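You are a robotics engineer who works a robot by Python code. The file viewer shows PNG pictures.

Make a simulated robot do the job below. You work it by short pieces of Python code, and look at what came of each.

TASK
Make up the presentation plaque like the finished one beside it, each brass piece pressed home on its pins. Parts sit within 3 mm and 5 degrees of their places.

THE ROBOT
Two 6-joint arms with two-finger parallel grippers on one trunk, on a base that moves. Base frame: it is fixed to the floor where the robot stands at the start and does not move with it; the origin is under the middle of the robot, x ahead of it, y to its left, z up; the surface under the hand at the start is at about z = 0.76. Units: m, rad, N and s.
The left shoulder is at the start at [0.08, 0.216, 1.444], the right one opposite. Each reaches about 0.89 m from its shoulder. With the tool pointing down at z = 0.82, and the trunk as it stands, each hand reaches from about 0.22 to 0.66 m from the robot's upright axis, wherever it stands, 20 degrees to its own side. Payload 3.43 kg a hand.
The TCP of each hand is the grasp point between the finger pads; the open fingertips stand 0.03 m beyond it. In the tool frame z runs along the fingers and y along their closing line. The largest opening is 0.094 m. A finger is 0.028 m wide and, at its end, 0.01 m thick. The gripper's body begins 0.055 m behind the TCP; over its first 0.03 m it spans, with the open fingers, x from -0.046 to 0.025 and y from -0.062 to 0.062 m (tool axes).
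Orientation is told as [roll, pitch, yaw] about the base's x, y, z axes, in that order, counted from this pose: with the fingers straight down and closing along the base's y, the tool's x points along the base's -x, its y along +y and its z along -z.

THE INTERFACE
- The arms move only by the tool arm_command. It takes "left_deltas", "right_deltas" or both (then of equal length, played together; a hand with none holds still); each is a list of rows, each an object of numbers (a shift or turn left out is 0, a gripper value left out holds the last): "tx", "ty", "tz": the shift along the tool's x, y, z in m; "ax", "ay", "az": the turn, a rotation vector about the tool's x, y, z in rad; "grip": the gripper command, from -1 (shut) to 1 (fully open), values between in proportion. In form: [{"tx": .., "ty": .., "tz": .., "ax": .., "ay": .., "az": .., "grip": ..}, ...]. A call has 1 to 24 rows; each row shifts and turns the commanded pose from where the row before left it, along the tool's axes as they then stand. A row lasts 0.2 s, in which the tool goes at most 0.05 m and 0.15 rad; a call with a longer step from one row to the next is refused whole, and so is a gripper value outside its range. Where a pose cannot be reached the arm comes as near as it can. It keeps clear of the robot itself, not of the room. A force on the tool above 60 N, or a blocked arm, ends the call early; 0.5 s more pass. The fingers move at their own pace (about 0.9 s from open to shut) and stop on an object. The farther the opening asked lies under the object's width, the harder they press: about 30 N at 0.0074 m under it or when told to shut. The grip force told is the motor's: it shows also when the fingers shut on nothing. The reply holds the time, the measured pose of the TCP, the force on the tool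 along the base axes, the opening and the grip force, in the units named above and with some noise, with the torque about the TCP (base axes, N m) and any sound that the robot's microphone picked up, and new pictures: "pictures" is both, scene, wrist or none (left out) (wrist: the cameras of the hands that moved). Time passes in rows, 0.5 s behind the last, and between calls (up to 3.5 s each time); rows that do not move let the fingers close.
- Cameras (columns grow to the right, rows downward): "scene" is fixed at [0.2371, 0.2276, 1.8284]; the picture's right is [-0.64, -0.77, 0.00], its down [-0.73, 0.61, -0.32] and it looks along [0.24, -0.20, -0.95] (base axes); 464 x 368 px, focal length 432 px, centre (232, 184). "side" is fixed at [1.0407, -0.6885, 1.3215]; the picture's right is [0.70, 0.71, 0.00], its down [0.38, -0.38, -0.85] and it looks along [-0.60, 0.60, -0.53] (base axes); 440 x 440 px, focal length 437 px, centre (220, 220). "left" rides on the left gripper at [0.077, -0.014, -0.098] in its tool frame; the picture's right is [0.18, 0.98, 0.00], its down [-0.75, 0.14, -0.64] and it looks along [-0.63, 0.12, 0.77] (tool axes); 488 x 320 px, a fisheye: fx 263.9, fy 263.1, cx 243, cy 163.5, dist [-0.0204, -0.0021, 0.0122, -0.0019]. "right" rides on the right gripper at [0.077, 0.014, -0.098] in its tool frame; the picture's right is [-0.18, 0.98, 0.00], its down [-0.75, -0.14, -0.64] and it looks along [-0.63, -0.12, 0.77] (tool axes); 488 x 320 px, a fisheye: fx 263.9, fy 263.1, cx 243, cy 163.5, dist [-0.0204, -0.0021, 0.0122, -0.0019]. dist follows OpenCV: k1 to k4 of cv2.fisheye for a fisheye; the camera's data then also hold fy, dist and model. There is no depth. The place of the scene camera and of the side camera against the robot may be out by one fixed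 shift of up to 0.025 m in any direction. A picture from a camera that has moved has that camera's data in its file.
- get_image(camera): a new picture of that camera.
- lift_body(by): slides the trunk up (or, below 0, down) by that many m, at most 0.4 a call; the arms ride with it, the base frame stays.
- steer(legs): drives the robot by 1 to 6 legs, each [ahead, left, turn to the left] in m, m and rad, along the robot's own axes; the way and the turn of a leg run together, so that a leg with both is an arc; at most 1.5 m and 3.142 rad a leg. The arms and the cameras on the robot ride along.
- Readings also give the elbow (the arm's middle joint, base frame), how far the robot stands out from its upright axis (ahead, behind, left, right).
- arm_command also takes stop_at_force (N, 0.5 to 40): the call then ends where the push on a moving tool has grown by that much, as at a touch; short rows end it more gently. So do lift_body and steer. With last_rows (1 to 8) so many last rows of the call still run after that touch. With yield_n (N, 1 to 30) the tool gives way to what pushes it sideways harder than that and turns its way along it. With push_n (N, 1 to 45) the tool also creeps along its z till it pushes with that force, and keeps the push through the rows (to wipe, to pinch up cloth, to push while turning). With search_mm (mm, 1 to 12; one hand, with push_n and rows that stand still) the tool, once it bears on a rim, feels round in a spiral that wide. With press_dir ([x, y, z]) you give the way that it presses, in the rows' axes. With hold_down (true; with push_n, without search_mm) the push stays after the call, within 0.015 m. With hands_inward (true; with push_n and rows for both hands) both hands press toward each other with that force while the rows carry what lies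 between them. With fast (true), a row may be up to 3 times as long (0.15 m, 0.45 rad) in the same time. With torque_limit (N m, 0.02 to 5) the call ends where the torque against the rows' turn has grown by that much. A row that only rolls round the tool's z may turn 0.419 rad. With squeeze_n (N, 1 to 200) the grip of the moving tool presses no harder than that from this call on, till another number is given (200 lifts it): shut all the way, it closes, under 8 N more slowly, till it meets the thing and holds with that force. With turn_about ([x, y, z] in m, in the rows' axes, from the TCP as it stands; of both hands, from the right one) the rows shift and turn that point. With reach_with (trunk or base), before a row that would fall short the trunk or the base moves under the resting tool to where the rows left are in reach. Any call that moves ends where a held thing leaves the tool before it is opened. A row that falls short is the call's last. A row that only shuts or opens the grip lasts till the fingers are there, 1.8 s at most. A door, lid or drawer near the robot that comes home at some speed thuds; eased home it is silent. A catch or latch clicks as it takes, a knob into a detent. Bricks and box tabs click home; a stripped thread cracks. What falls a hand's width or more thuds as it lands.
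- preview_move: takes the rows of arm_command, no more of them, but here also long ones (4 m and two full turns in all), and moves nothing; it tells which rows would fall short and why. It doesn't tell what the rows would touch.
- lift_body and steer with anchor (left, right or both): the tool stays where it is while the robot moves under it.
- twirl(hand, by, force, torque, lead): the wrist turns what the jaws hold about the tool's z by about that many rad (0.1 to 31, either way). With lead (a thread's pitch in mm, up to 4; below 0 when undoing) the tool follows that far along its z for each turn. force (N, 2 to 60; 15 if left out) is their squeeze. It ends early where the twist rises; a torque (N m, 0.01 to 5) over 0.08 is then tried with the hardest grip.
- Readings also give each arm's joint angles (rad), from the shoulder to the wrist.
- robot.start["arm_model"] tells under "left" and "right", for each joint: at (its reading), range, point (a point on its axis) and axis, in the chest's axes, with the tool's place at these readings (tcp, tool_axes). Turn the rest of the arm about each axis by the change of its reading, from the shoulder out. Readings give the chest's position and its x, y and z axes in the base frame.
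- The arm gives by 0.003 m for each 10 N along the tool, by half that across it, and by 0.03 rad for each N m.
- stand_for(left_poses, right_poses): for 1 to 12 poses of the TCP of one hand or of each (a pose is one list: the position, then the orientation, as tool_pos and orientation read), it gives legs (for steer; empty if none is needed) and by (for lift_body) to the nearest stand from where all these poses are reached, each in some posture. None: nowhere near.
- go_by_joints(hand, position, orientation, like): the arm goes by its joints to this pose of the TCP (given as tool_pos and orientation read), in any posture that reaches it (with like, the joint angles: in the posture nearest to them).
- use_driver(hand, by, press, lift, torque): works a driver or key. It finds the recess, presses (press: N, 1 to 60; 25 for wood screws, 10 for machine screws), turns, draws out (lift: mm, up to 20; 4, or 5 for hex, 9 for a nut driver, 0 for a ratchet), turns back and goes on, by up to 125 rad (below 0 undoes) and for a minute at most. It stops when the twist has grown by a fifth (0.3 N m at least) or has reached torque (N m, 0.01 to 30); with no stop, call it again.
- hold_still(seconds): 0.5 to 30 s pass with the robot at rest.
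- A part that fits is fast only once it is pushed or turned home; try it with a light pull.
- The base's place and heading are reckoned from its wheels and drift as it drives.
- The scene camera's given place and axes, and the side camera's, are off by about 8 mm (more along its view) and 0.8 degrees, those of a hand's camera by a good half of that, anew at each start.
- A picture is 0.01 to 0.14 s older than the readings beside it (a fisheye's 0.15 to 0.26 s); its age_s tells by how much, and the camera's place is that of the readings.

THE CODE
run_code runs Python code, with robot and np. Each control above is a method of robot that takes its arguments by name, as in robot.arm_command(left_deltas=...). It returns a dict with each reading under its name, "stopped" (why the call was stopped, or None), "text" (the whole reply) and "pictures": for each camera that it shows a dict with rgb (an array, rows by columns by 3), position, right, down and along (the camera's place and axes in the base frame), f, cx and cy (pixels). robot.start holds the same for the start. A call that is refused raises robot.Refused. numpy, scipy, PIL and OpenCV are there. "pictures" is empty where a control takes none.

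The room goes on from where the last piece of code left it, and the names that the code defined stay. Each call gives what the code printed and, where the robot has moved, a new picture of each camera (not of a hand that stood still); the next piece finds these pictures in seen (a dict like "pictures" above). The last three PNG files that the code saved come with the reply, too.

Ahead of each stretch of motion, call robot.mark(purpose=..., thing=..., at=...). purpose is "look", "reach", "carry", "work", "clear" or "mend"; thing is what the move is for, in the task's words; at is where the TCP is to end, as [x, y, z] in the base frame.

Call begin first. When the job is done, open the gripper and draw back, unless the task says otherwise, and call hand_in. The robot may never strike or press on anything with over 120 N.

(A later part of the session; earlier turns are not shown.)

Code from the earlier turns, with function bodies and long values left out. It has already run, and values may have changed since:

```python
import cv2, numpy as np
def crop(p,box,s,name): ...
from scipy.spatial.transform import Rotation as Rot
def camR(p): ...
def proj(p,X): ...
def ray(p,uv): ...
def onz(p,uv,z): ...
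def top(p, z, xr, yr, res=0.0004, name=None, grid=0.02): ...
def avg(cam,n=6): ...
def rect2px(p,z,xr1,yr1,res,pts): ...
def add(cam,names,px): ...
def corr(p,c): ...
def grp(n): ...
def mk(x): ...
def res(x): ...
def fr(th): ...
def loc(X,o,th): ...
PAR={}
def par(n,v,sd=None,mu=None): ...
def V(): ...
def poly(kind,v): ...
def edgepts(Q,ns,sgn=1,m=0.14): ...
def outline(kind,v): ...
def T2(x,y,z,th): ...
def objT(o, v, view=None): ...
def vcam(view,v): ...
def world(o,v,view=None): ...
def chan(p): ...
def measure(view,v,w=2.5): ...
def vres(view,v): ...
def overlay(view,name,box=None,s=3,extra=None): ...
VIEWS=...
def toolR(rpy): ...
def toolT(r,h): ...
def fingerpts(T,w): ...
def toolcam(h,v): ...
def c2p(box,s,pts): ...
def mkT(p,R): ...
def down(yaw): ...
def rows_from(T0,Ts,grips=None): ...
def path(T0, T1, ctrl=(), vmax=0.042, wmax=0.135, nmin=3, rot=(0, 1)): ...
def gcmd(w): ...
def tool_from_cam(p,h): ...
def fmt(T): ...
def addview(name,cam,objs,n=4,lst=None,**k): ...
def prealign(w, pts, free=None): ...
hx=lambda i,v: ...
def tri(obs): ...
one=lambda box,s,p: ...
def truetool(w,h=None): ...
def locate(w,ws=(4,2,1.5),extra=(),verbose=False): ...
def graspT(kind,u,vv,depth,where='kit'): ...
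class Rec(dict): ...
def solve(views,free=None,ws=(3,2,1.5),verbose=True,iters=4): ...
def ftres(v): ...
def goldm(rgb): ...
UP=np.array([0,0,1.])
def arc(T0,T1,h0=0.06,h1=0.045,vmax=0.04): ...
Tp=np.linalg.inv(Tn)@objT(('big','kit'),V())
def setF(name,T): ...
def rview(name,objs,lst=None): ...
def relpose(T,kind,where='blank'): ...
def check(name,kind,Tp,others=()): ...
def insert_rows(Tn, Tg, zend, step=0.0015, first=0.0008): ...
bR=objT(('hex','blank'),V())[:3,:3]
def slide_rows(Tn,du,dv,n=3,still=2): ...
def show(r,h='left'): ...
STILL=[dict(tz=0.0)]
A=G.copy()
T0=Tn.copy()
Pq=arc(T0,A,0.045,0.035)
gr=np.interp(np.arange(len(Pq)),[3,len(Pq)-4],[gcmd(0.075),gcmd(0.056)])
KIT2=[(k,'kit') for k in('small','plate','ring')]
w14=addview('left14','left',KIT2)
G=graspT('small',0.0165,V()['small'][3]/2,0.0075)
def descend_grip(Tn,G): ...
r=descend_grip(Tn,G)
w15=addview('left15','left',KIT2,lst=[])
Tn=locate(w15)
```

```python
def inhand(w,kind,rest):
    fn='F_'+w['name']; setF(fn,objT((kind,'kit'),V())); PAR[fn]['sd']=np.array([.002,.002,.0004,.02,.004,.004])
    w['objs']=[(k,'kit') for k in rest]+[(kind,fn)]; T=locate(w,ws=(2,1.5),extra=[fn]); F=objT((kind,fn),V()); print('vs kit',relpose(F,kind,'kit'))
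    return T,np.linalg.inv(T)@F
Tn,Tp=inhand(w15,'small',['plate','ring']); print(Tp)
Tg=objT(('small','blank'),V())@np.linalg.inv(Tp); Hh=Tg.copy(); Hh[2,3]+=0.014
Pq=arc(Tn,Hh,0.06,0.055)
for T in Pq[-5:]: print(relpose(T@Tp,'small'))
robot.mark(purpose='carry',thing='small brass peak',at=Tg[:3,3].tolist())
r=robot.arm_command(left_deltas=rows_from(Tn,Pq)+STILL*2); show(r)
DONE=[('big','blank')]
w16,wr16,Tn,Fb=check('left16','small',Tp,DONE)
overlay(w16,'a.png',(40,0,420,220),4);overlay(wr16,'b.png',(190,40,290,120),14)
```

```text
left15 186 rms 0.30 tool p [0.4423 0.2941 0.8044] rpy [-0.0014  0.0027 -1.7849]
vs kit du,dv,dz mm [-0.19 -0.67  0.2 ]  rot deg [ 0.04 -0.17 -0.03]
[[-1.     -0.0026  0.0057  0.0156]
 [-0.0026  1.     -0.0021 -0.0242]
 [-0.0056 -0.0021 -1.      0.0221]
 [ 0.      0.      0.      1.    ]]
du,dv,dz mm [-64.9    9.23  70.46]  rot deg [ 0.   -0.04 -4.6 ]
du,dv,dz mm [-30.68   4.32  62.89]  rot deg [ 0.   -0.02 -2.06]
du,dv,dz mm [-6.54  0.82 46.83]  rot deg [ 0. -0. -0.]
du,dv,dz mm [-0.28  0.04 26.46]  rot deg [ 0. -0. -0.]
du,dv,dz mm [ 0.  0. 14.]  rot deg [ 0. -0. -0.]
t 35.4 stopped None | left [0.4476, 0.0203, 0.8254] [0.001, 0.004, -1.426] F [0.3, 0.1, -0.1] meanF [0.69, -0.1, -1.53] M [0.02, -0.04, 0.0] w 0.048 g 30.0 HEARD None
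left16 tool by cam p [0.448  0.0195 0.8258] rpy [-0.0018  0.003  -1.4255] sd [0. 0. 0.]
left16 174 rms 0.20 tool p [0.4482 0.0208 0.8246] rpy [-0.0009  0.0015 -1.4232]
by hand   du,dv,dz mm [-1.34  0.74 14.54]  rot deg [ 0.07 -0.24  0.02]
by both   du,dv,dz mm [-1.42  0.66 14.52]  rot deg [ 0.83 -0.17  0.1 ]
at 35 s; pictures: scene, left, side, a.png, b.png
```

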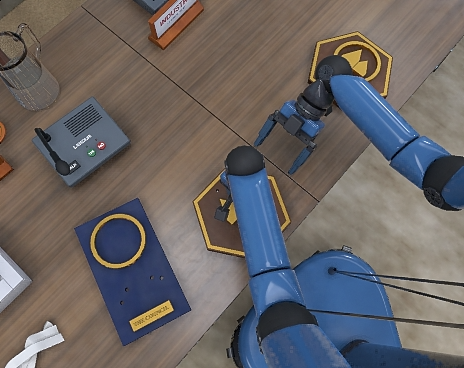

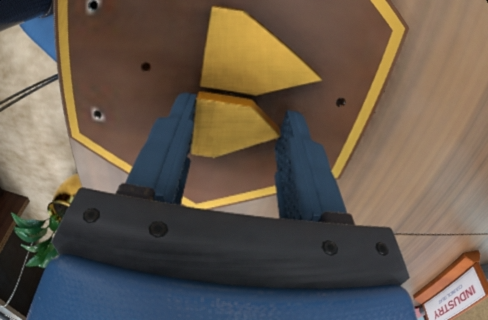

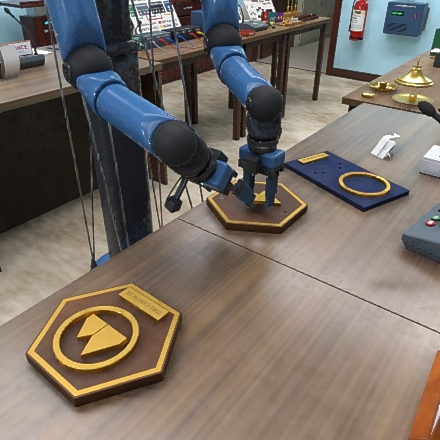

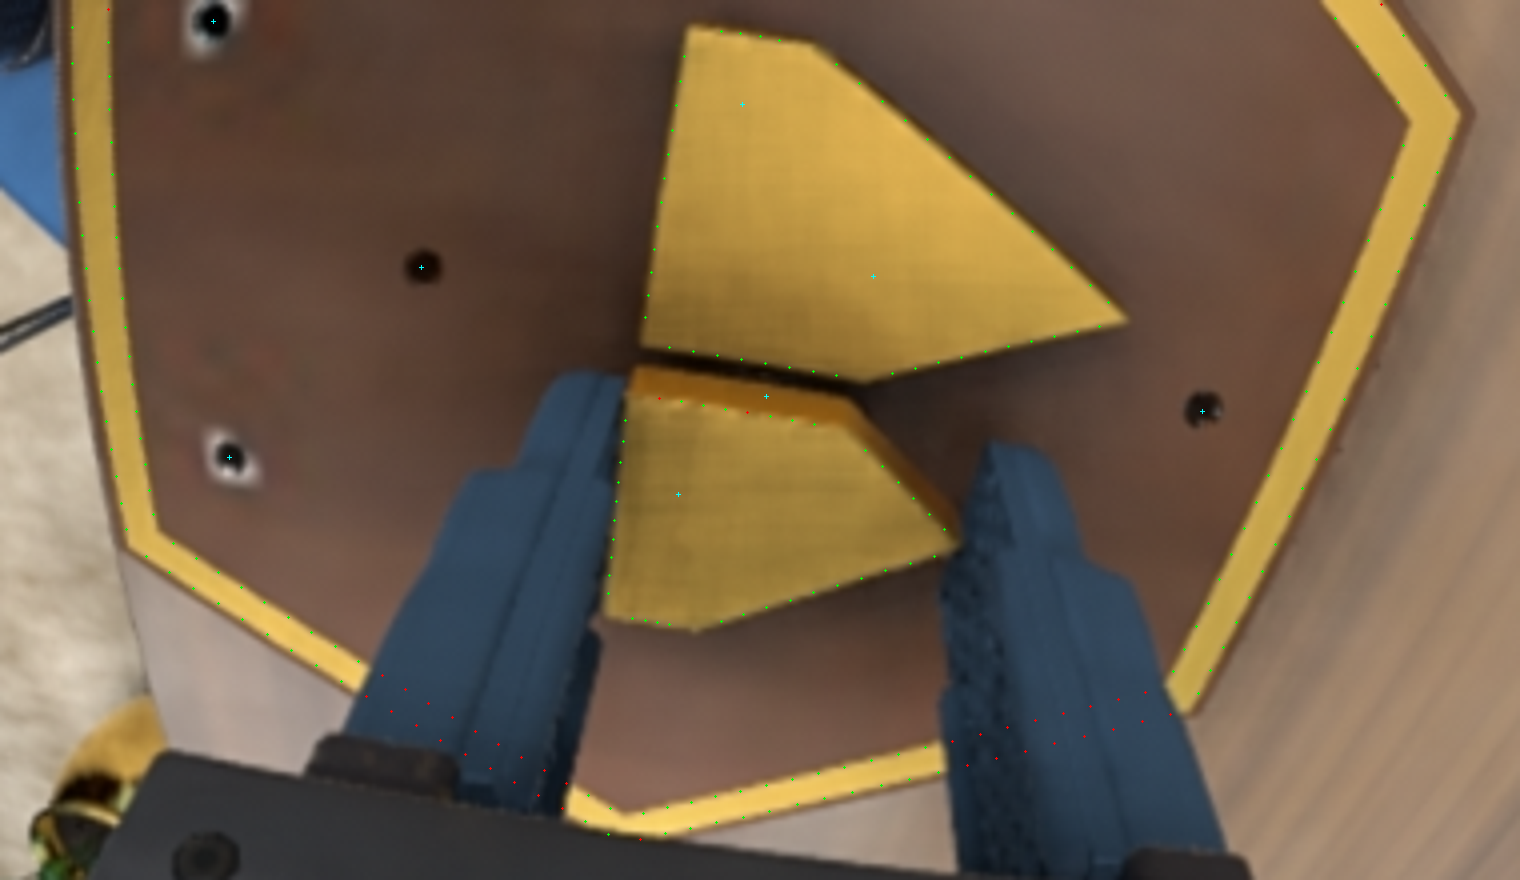

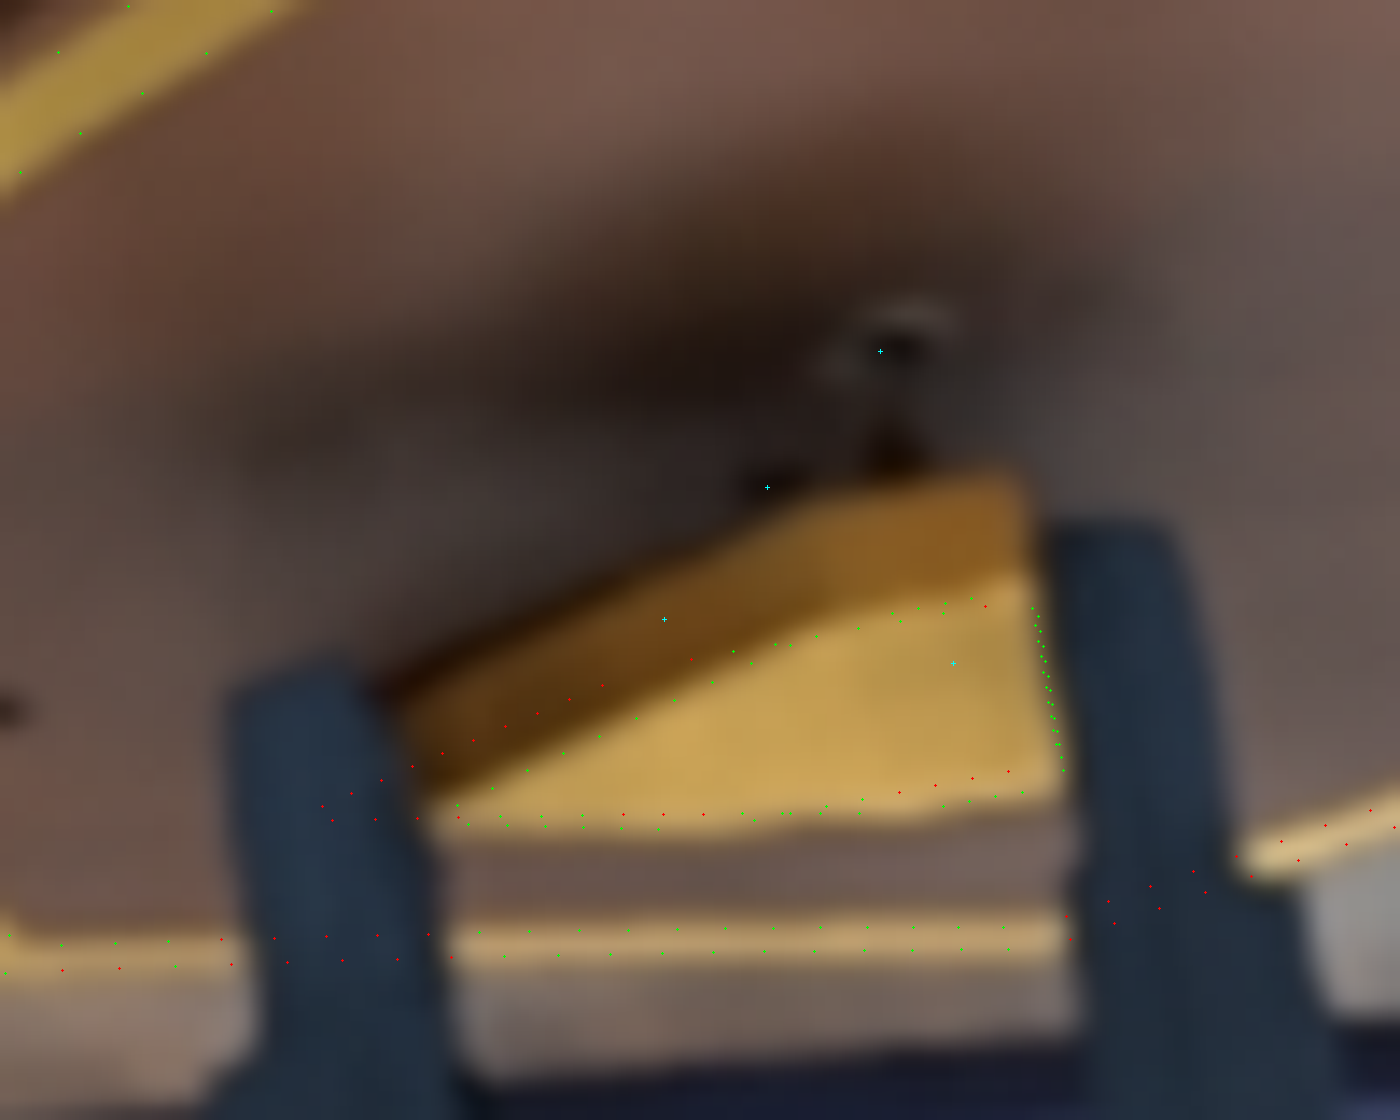

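```python
def err(F,kind):
    D=np.linalg.inv(objT((kind,'blank'),V()))@F; return D
def nudge(Tn,d,n=4,yaw=0.0,about=None):
    # d: shift in plaque axes; the side part comes first
    Ts=[]
    for i in range(1,n+1):
        f=min(1,i/2); T=Tn.copy()
        if yaw:
            Rz=Rot.from_rotvec([0,0,yaw*f]).as_matrix(); T[:3,:3]=Rz@T[:3,:3]; T[:3,3]=about+Rz@(T[:3,3]-about)
        T[:3,3]+=bR@np.array([d[0]*f,d[1]*f,d[2]*i/n]); Ts.append(T)
    return rows_from(Tn,Ts)
robot.mark(purpose='work',thing='small brass peak',at=Tg[:3,3].tolist())
r=robot.arm_command(left_deltas=nudge(Tn,[0.0013,-0.0007,-0.0058])+STILL*2,stop_at_force=4); show(r)
w17,wr17,Tn,Fb=check('left17','small',Tp,DONE)
```

```text
t 36.8 stopped None | left [0.4467, 0.018, 0.8197] [-0.002, 0.006, -1.427] F [1.5, 0.6, -1.1] meanF [0.65, -0.04, -0.52] M [0.0, -0.06, -0.04] w 0.048 g 29.4 HEARD None
left17 tool by cam p [0.4475 0.0178 0.8202] rpy [-0.0021  0.0043 -1.4264] sd [0. 0. 0.]
left17 172 rms 0.21 tool p [0.4474 0.0192 0.8193] rpy [-0.      0.0007 -1.4265]
by hand   du,dv,dz mm [ 0.05 -0.28  9.16]  rot deg [ 0.12 -0.28 -0.17]
by both   du,dv,dz mm [ 0.49 -0.44  8.06]  rot deg [ 1.15 -1.2   0.18]
at 37 s; pictures: scene, left, side
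```

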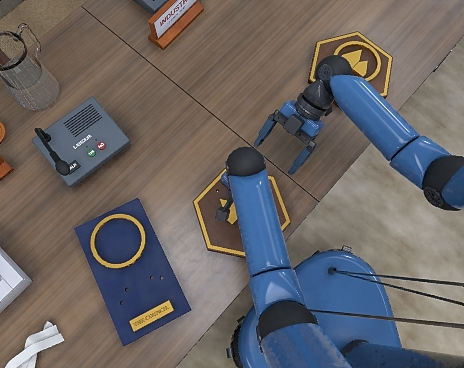

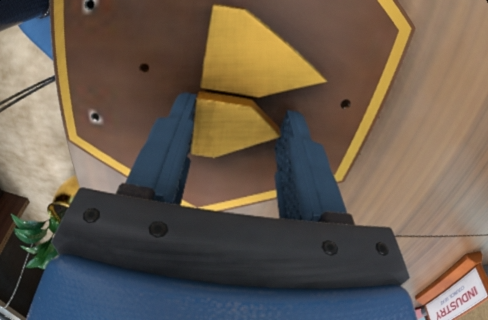

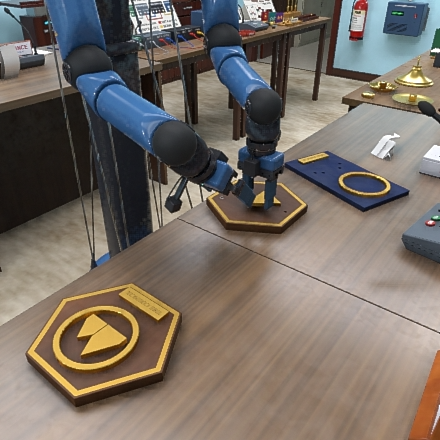

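```python
r=robot.arm_command(left_deltas=slide_rows(Tn,-0.0001,0.0003,1,7),push_n=15); show(r)
w18,wr18,Tn,Fb=check('left18','small',Tp,DONE)
overlay(w18,'a.png',(40,0,420,220),4);overlay(wr18,'b.png',(190,40,290,120),14)
```

```text
t 38.9 stopped None | left [0.4474, 0.0206, 0.8121] [-0.004, 0.004, -1.428] F [-0.1, 1.6, 8.9] meanF [-0.99, 1.81, 9.85] M [0.02, 0.1, -0.1] w 0.048 g 29.9 HEARD snap
left18 tool by cam p [0.4478 0.0182 0.8113] rpy [-0.0027  0.0036 -1.4285] sd [0. 0. 0.]
left18 162 rms 0.22 tool p [0.4478 0.0195 0.8112] rpy [-0.0038  0.0025 -1.4273]
by hand   du,dv,dz mm [-0.31  0.1   1.21]  rot deg [-0.09 -0.18 -0.22]
by both   du,dv,dz mm [-0.01 -0.1   0.4 ]  rot deg [ 0.81 -0.83  0.06]
at 39 s; pictures: scene, left, side, a.png, b.png
```

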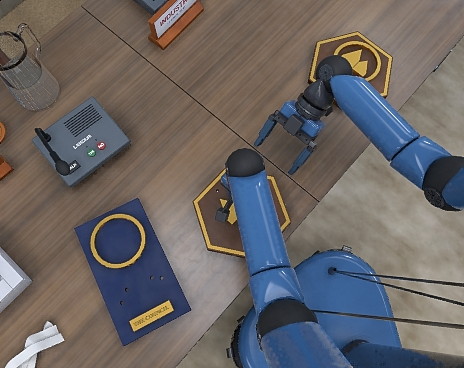

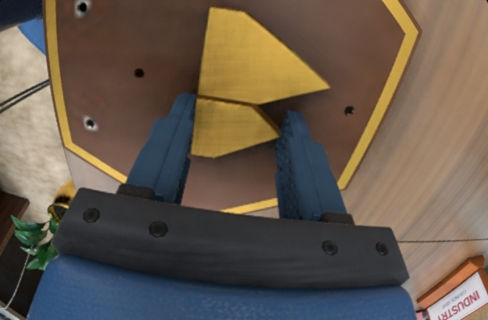

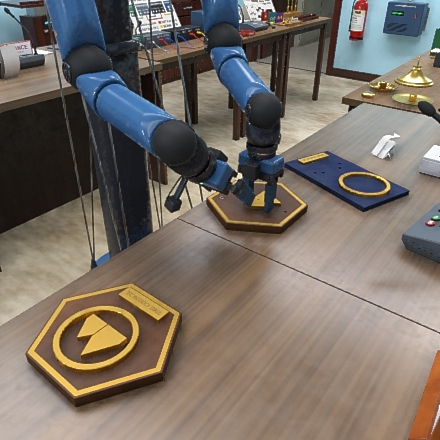

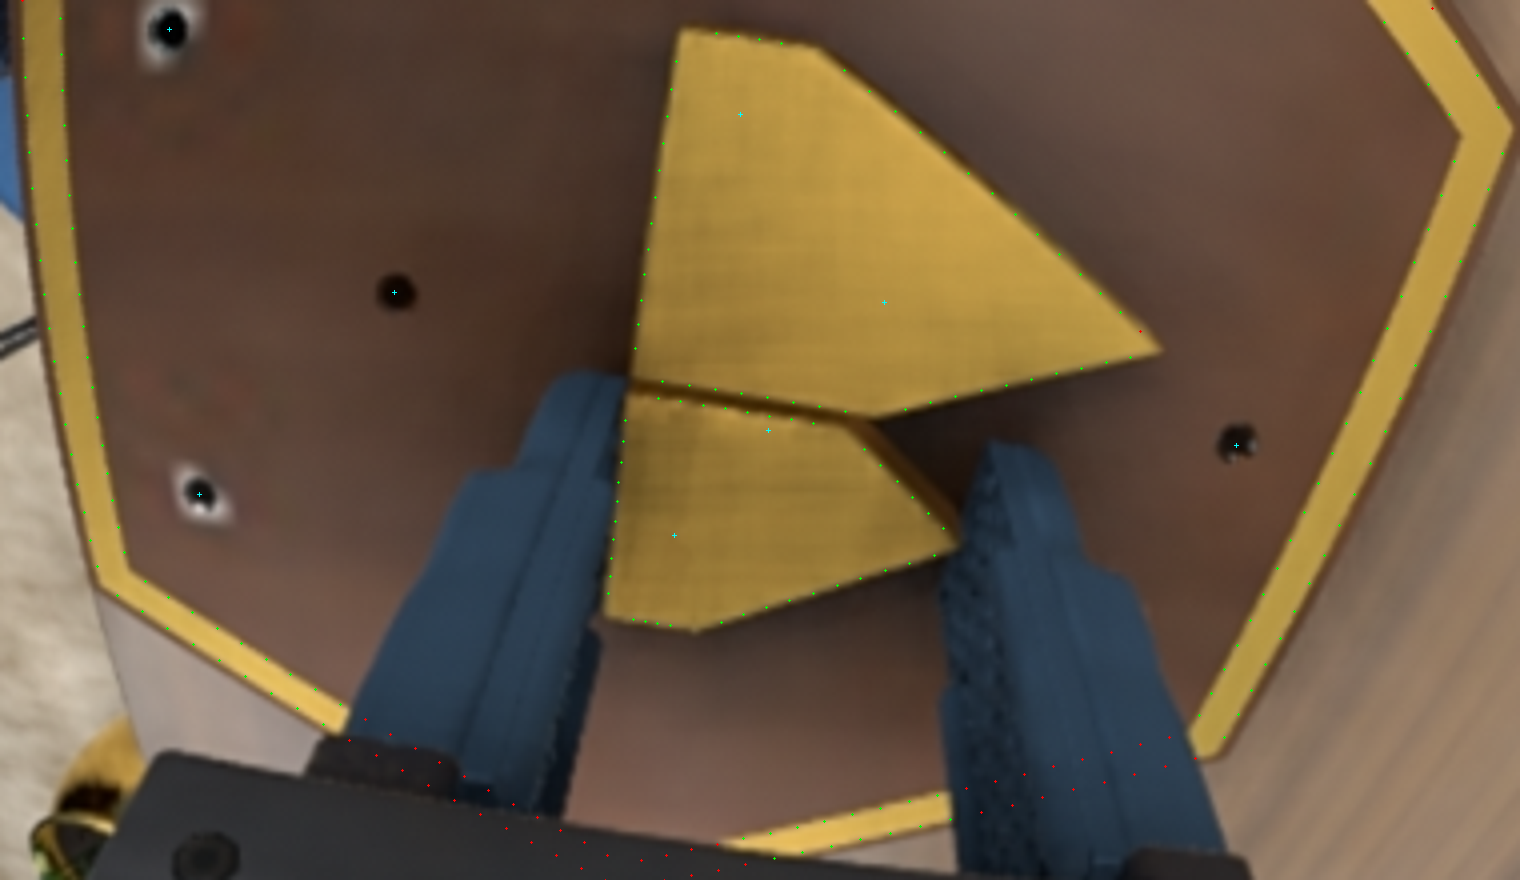

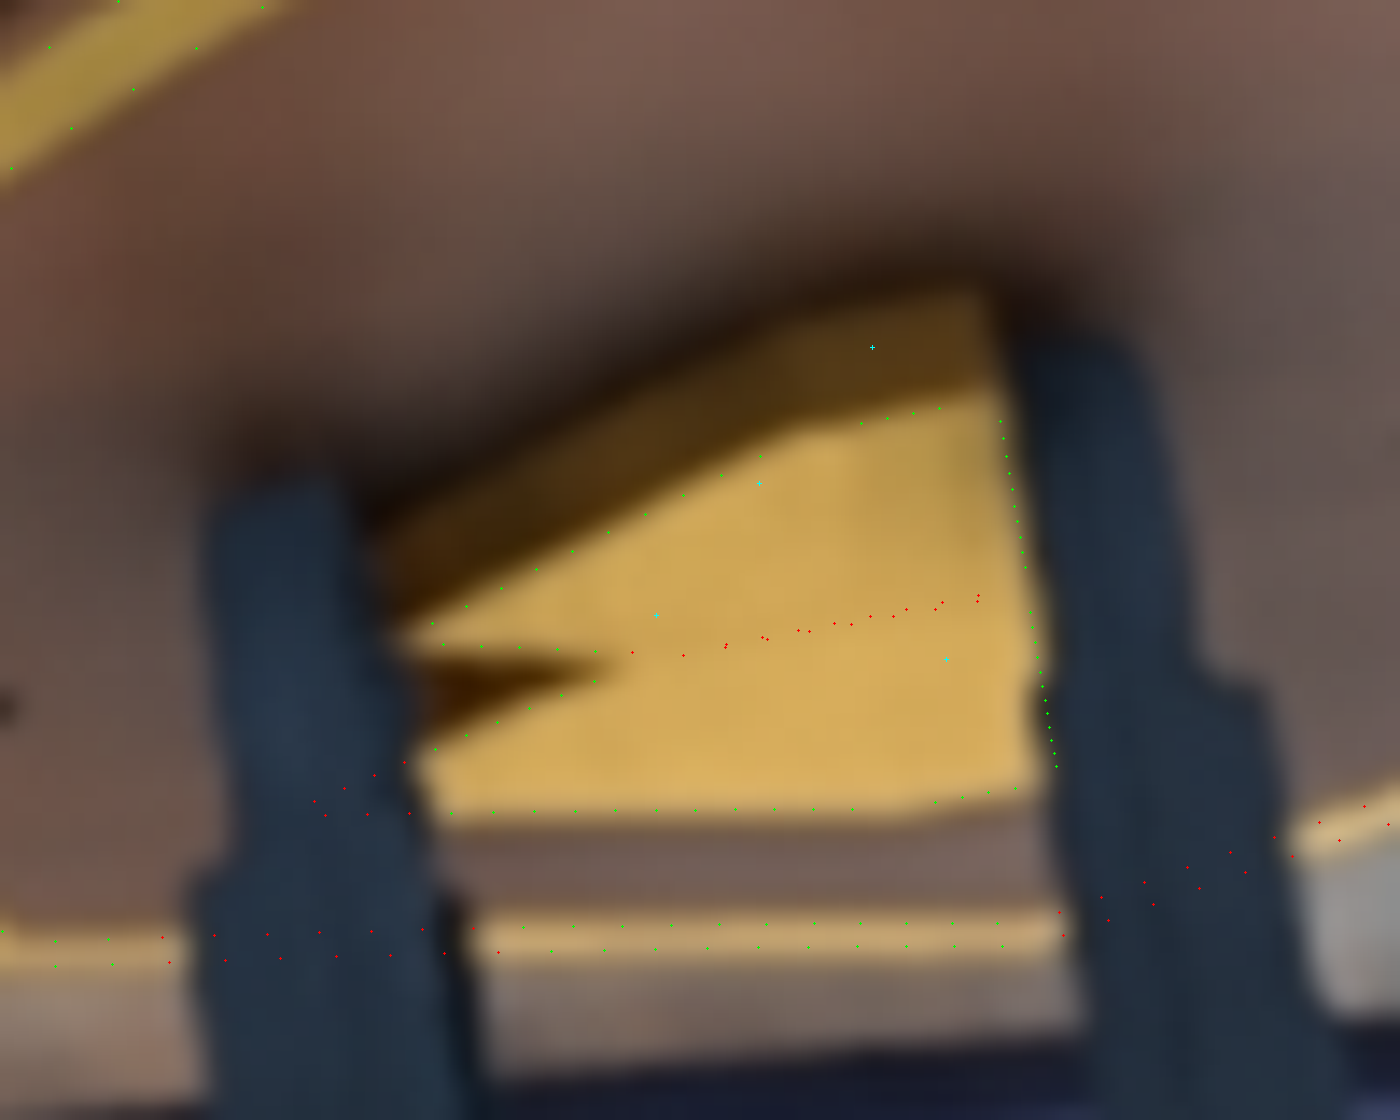

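```python
r=robot.arm_command(left_deltas=STILL*7,push_n=30); show(r)
w19,wr19,Tn,Fb=check('left19','small',Tp,DONE)
def ease(F,to=-2.5,k=2380.):
    d=(F-to)/k; return [dict(tz=-d*f) for f in(0.3,0.3,0.25,0.15)]+STILL*3
Fz=0.5*(r['left_ft_force'][2]+r['left_mean force'][2])+0.5
r=robot.arm_command(left_deltas=ease(Fz)); show(r)
w20,wr20,Tn,Fb=check('left20','small',Tp,DONE)
overlay(w20,'a.png',(40,0,420,220),4);overlay(wr20,'b.png',(190,40,290,120),14)
```

```text
t 40.4 stopped None | left [0.4482, 0.0175, 0.8098] [0.003, 0.005, -1.428] F [-4.0, 4.2, 27.9] meanF [-3.39, 3.79, 25.28] M [0.08, 0.18, -0.04] w 0.048 g 30.3 HEARD None
left19 tool by cam p [0.448  0.0183 0.8088] rpy [-0.0001  0.0049 -1.4272] sd [0. 0. 0.]
left19 162 rms 0.19 tool p [0.4477 0.0194 0.8091] rpy [ 0.0009  0.002  -1.4251]
by hand   du,dv,dz mm [-0.15  0.07 -1.  ]  rot deg [ 0.17 -0.21 -0.09]
by both   du,dv,dz mm [ 0.09 -0.1  -0.87]  rot deg [ 0.92 -0.6   0.22]
t 41.9 stopped None | left [0.4477, 0.0175, 0.8098] [0.003, 0.005, -1.428] F [3.0, 0.0, -2.0] meanF [2.52, 0.11, -1.83] M [0.0, -0.09, -0.06] w 0.048 g 30.3 HEARD None
left20 tool by cam p [0.4475 0.0182 0.8088] rpy [-0.0001  0.005  -1.4277] sd [0. 0. 0.]
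left20 162 rms 0.19 tool p [0.4476 0.0194 0.8091] rpy [ 0.0008  0.0023 -1.4256]
by hand   du,dv,dz mm [-0.16  0.03 -0.98]  rot deg [ 0.17 -0.19 -0.12]
by both   du,dv,dz mm [-0.08 -0.15 -0.56]  rot deg [ 0.79 -0.33  0.05]
at 42 s; pictures: scene, side, a.png, b.png
```

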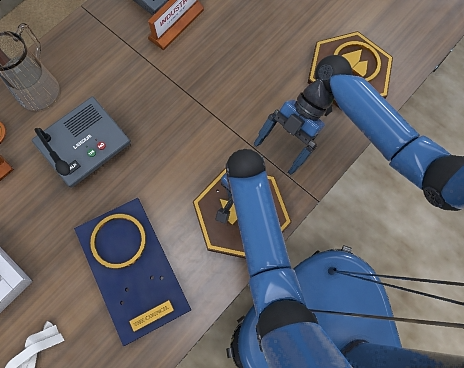

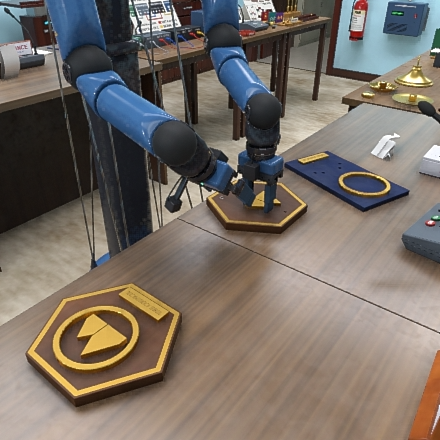

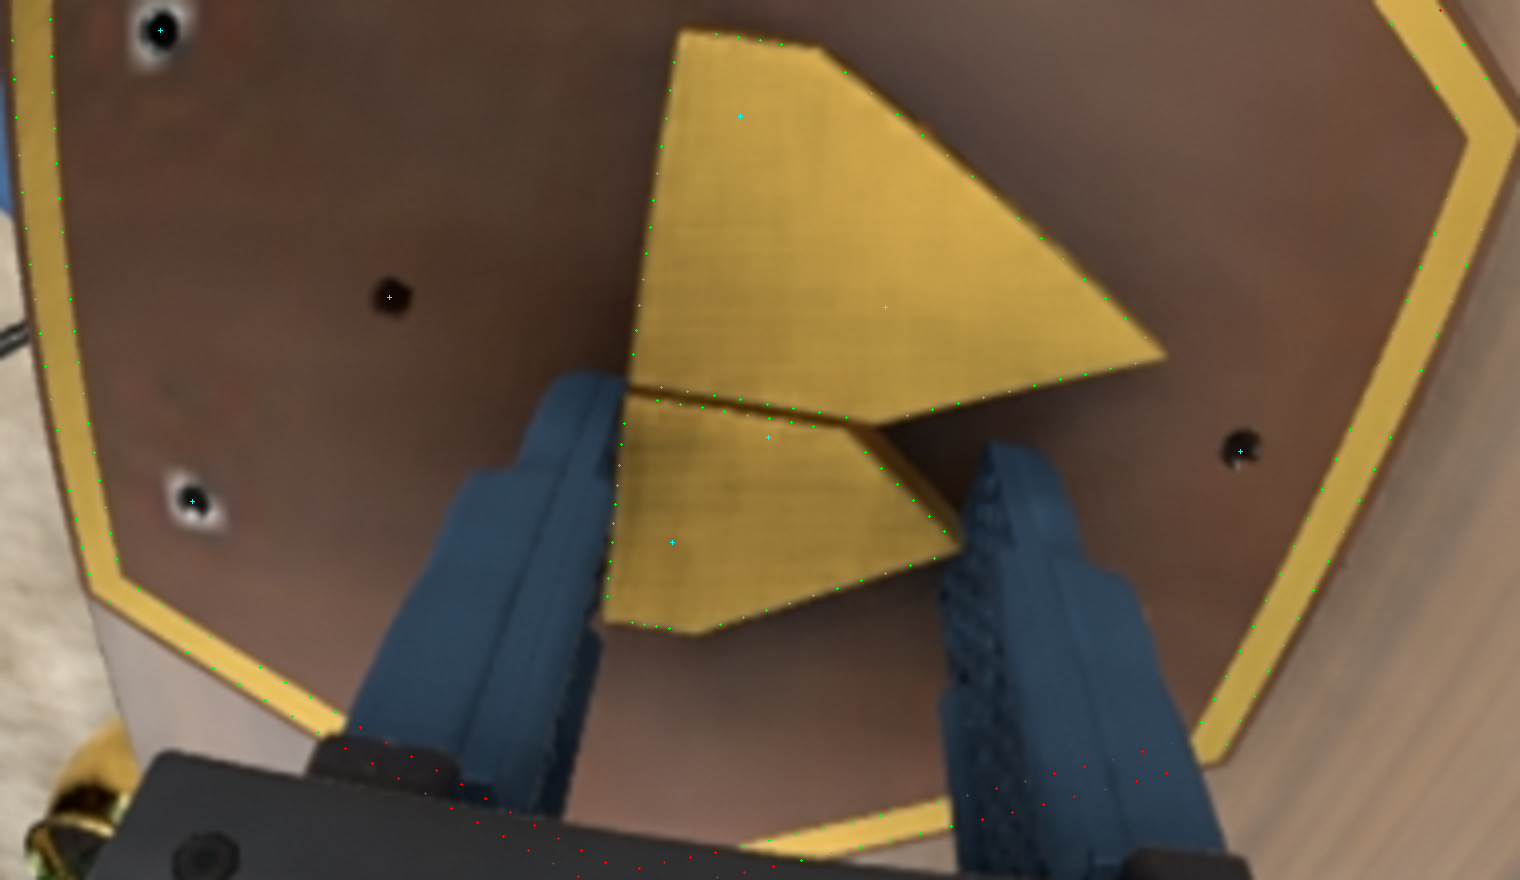

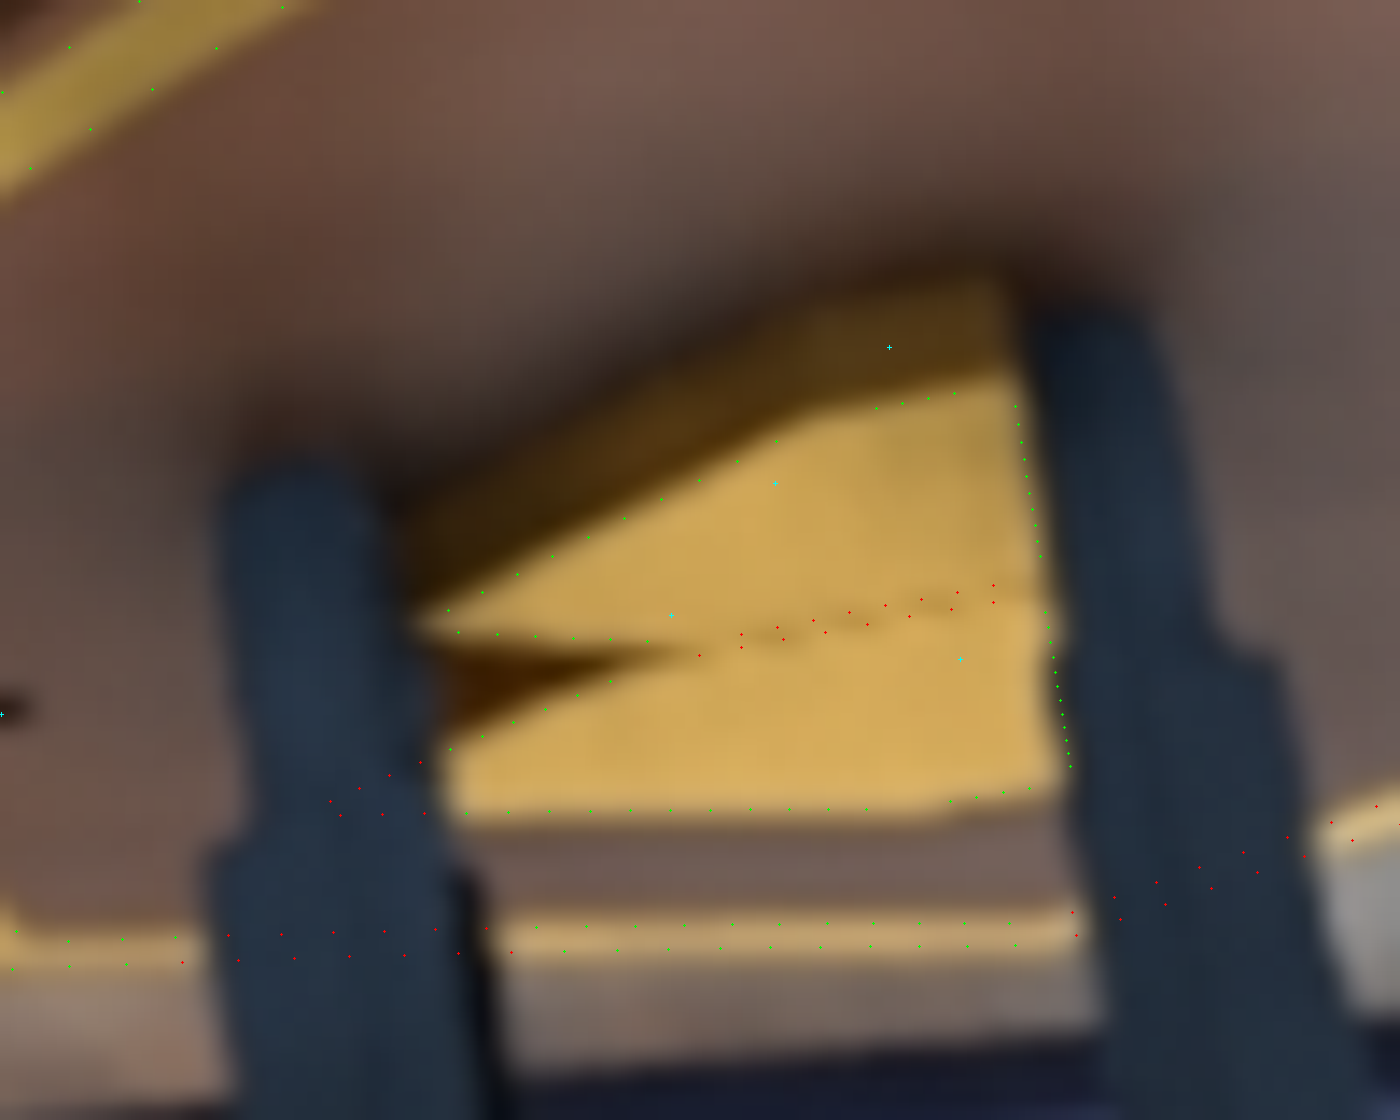

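```python
robot.mark(purpose='clear',thing='small brass peak',at=(Tn[:3,3]+UP*0.02).tolist())
r=robot.arm_command(left_deltas=[dict(grip=gcmd(0.056))]); show(r)
kth=np.average([V()['K_big'][2],V()['K_small'][2],V()['K_plate'][2]],weights=[1,0.6,3]); print(kth)
PAR['K_ring']['v'][2]=kth; PAR['K_ring']['mu'][2]=kth
G=graspT('ring',0,-0.060,0.008); A=G.copy(); A[2,3]+=0.018
T0=Tn.copy(); T0[2,3]+=0.002
Pq=arc(T0,A,0.045,0.035); gr=np.interp(np.arange(len(Pq)),[2,len(Pq)-3],[gcmd(0.056),gcmd(0.024)])
rows=rows_from(T0,Pq,gr)+STILL*2
robot.mark(purpose='reach',thing='brass ring',at=G[:3,3].tolist())
r=robot.arm_command(left_deltas=rows); show(r)
KIT3=[(k,'kit') for k in('plate','ring')]
w21=addview('left21','left',KIT3); Tn=locate(w21); print('aim',fmt(A))
overlay(w21,'a.png',(0,0,488,220),3)
```

```text
t 42.7 stopped None | left [0.4477, 0.0175, 0.8097] [0.001, 0.005, -1.428] F [0.1, 0.7, -0.6] meanF [0.43, -0.18, -0.1] M [0.02, 0.0, 0.0] w 0.0563 g 0.0 HEARD None
-0.21416138336575222
t 45.8 stopped None | left [0.5004, 0.3241, 0.8208] [-0.002, -0.002, -1.783] F [1.0, 0.9, 0.6] meanF [0.09, 0.22, -0.22] M [-0.02, 0.01, -0.01] w 0.024 g 0.1 HEARD None
left21 tool by cam p [0.4997 0.324  0.8206] rpy [-0.0019 -0.0007 -1.7864] sd [0. 0. 0.]
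left21 183 rms 0.33 tool p [0.4996 0.3244 0.8196] rpy [-0.0019 -0.0024 -1.787 ]
aim p [0.5011 0.3254 0.8222] rpy [ 0.     0.    -1.785]
at 46 s; pictures: scene, left, side, a.png
```

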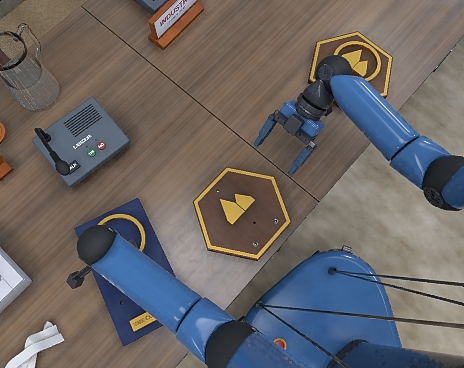

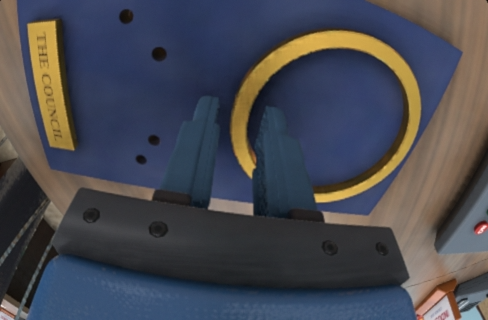

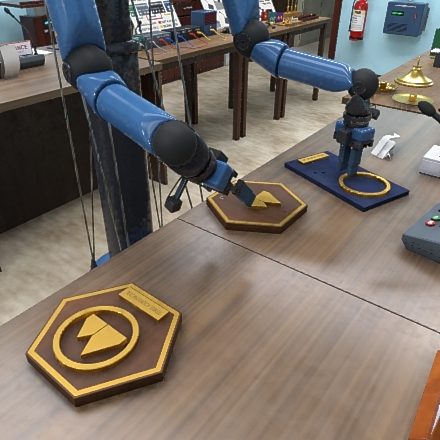

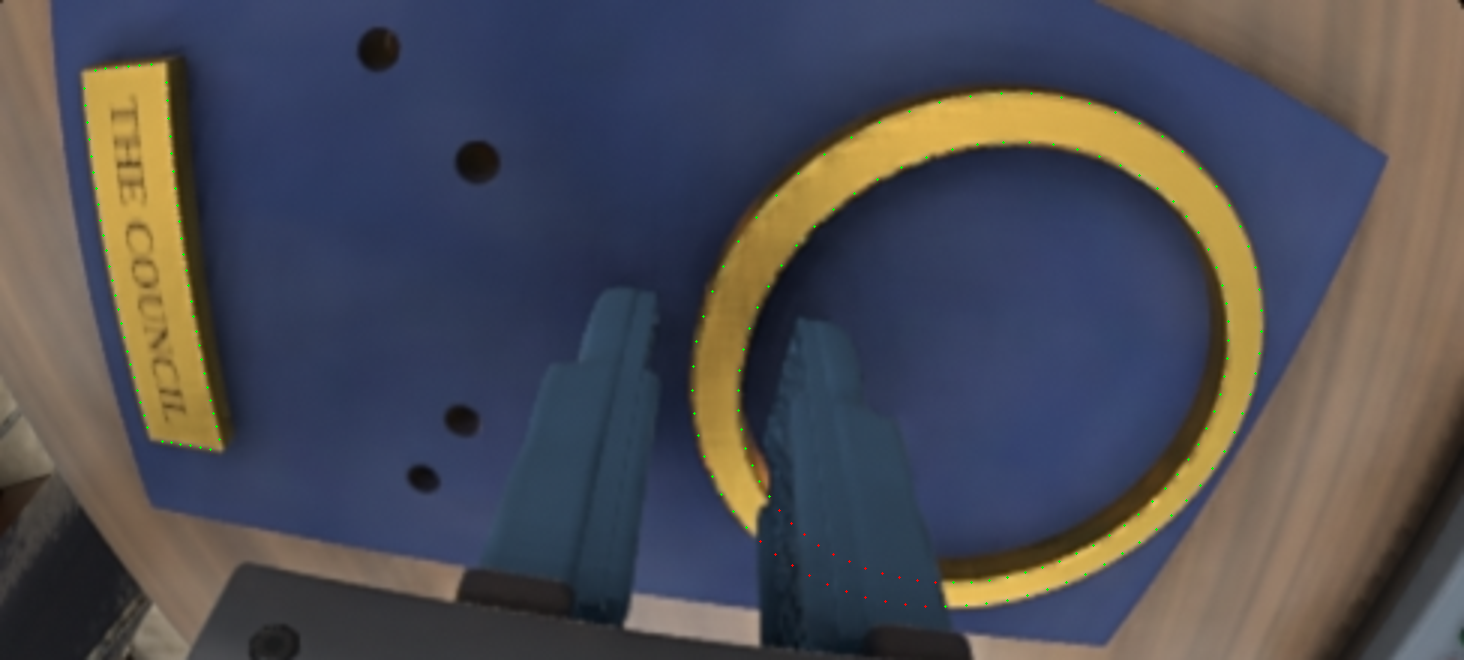

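```python
G2=G.copy(); G2[:3,:3]=Tn[:3,:3]; G2[:2,3]=Tn[:2,3]+0.75*(G[:2,3]-Tn[:2,3])
r=descend_grip(Tn,G2)
w22=addview('left22','left',KIT3,lst=[]); Tn=locate(w22)
def inhand(w,kind,rest):
    fn='F_'+w['name']; setF(fn,objT((kind,'kit'),V())); PAR[fn]['sd']=np.array([.002,.002,.0004,.02 if kind!='ring' else 1e-5,.004,.004])
    w['objs']=[(k,'kit') for k in rest]+[(kind,fn)]; T=locate(w,ws=(2,1.5),extra=[fn]); F=objT((kind,fn),V()); print('vs kit',relpose(F,kind,'kit'))
    return T,np.linalg.inv(T)@F
Tn,Tp=inhand(w22,'ring',['plate']); print(Tp)
overlay(w22,'a.png',(0,0,488,220),3)
```

```text
t 46.9 stopped None | left [0.502, 0.3238, 0.8047] [-0.002, -0.002, -1.783] F [0.2, -0.4, -0.9] meanF None M [-0.02, -0.02, -0.01] w 0.024 g 0.0 HEARD None
t 47.7 stopped None | left [0.5017, 0.3246, 0.8046] [0.002, 0.0, -1.783] F [0.9, 0.3, 0.0] meanF [0.05, -0.33, 0.05] M [0.04, -0.04, 0.03] w 0.0116 g 30.4 HEARD None
left22 tool by cam p [0.5009 0.3246 0.806 ] rpy [-0.0008 -0.0008 -1.7834] sd [0. 0. 0.]
left22 172 rms 0.34 tool p [0.5016 0.3247 0.8049] rpy [-0.0018  0.0002 -1.7853]
left22 172 rms 0.33 tool p [0.5011 0.3247 0.8048] rpy [ 0.0008 -0.002  -1.7847]
vs kit du,dv,dz mm [ 0.1  -0.49  0.03]  rot deg [ 0.28 -0.08  0.  ]
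[[-1.     -0.0003 -0.0006  0.0006]
 [-0.0003  1.     -0.0041  0.0593]
 [ 0.0006 -0.0041 -1.      0.0226]
 [ 0.      0.      0.      1.    ]]
at 48 s; pictures: scene, left, side, a.png
```

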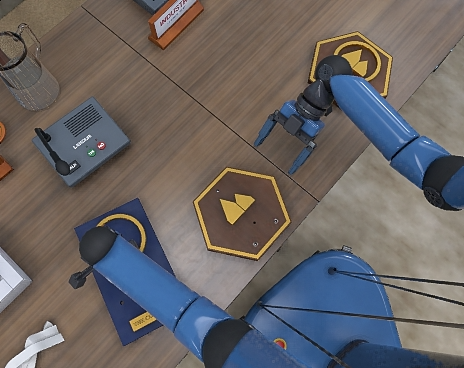

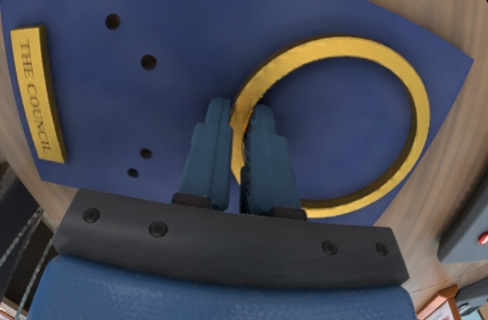

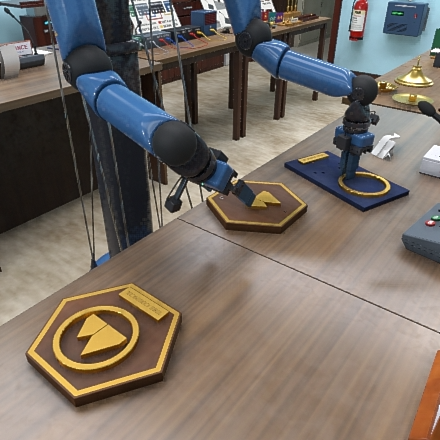

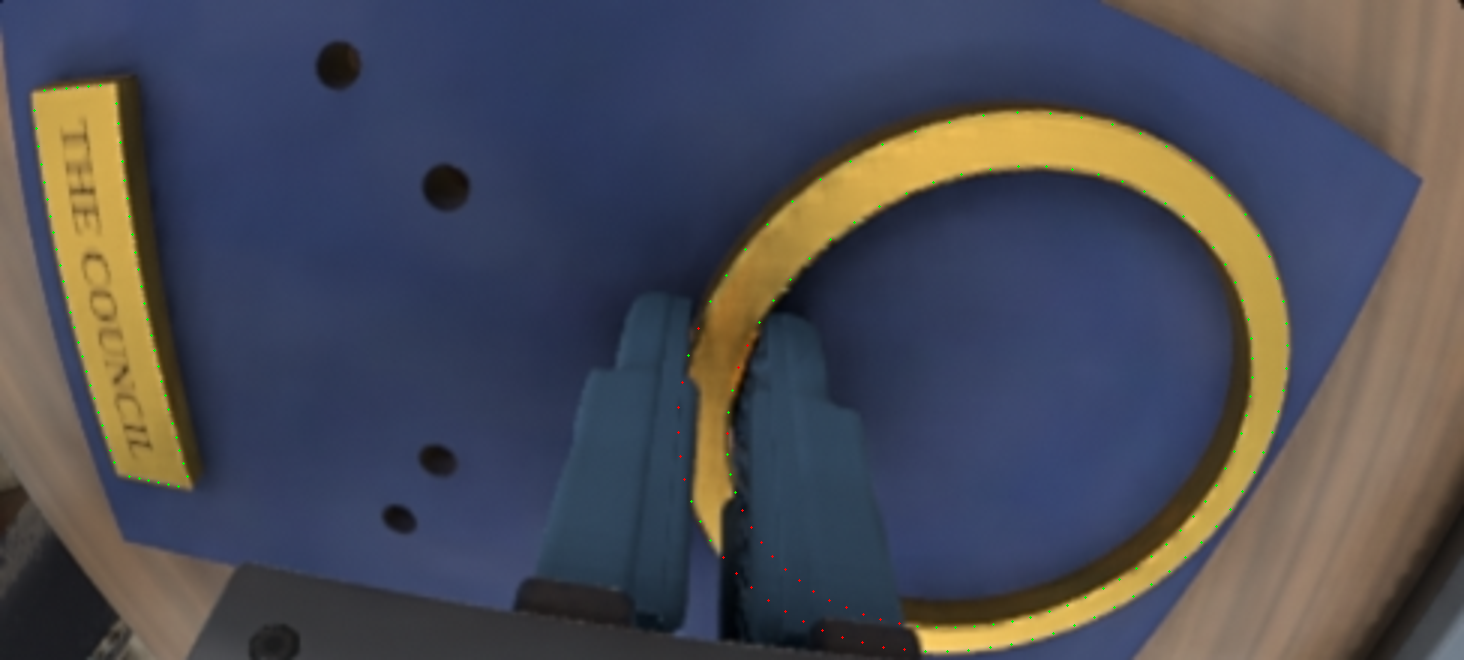

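```python
Tg=objT(('ring','blank'),V())@np.linalg.inv(Tp)
robot.mark(purpose='carry',thing='brass ring',at=Tg[:3,3].tolist())
r=robot.arm_command(left_deltas=[dict(tz=-d) for d in(0.004,0.008,0.010,0.006)]+STILL*2); show(r)
w23=addview('left23','left',[('plate','kit')],lst=[]); Tn=locate(w23)
setF('F_r1',Tn@Tp); w23['objs']=[('plate','kit'),('ring','F_r1')]; PAR['F_r1']['sd']=np.array([.005]*3+[1e-5,.05,.05]); Tn=locate(w23,extra=['F_r1'])
Fb=objT(('ring','F_r1'),V()); print(relpose(Fb,'ring','kit')); print(np.linalg.inv(Tn)@Fb)
kT=objT(('ring','kit'),V()); ex=np.array([(T@np.array([0,s*0.0611,z,1]))[:3] for s in(1,-1) for T,z in((Fb,-0.010),(Fb,-0.018),(kT,-0.010))])
overlay(w23,'a.png',(200,0,488,220),5,extra=ex)
```

```text
t 49.0 stopped None | left [0.5015, 0.326, 0.8334] [-0.009, 0.0, -1.783] F [-0.2, -0.9, -2.8] meanF [-0.08, -0.08, -2.47] M [0.03, 0.17, 0.0] w 0.0116 g 30.3 HEARD None
left23 tool by cam p [0.5036 0.3259 0.8327] rpy [-0.0093 -0.0008 -1.7847] sd [0. 0. 0.]
left23 60 rms 0.09 tool p [0.5019 0.3258 0.8332] rpy [-0.0065 -0.0022 -1.7859]
left23 172 rms 0.29 tool p [0.5019 0.3258 0.8332] rpy [-0.0064 -0.0022 -1.786 ]
du,dv,dz mm [-0.91  0.28 27.13]  rot deg [-0.64 -0.35 -0.07]
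[[-1.     -0.0003  0.004   0.0005]
 [-0.0002  1.      0.0047  0.0597]
 [-0.004   0.0047 -1.      0.0235]
 [ 0.      0.      0.      1.    ]]
at 49 s; pictures: scene, left, side, a.png
```

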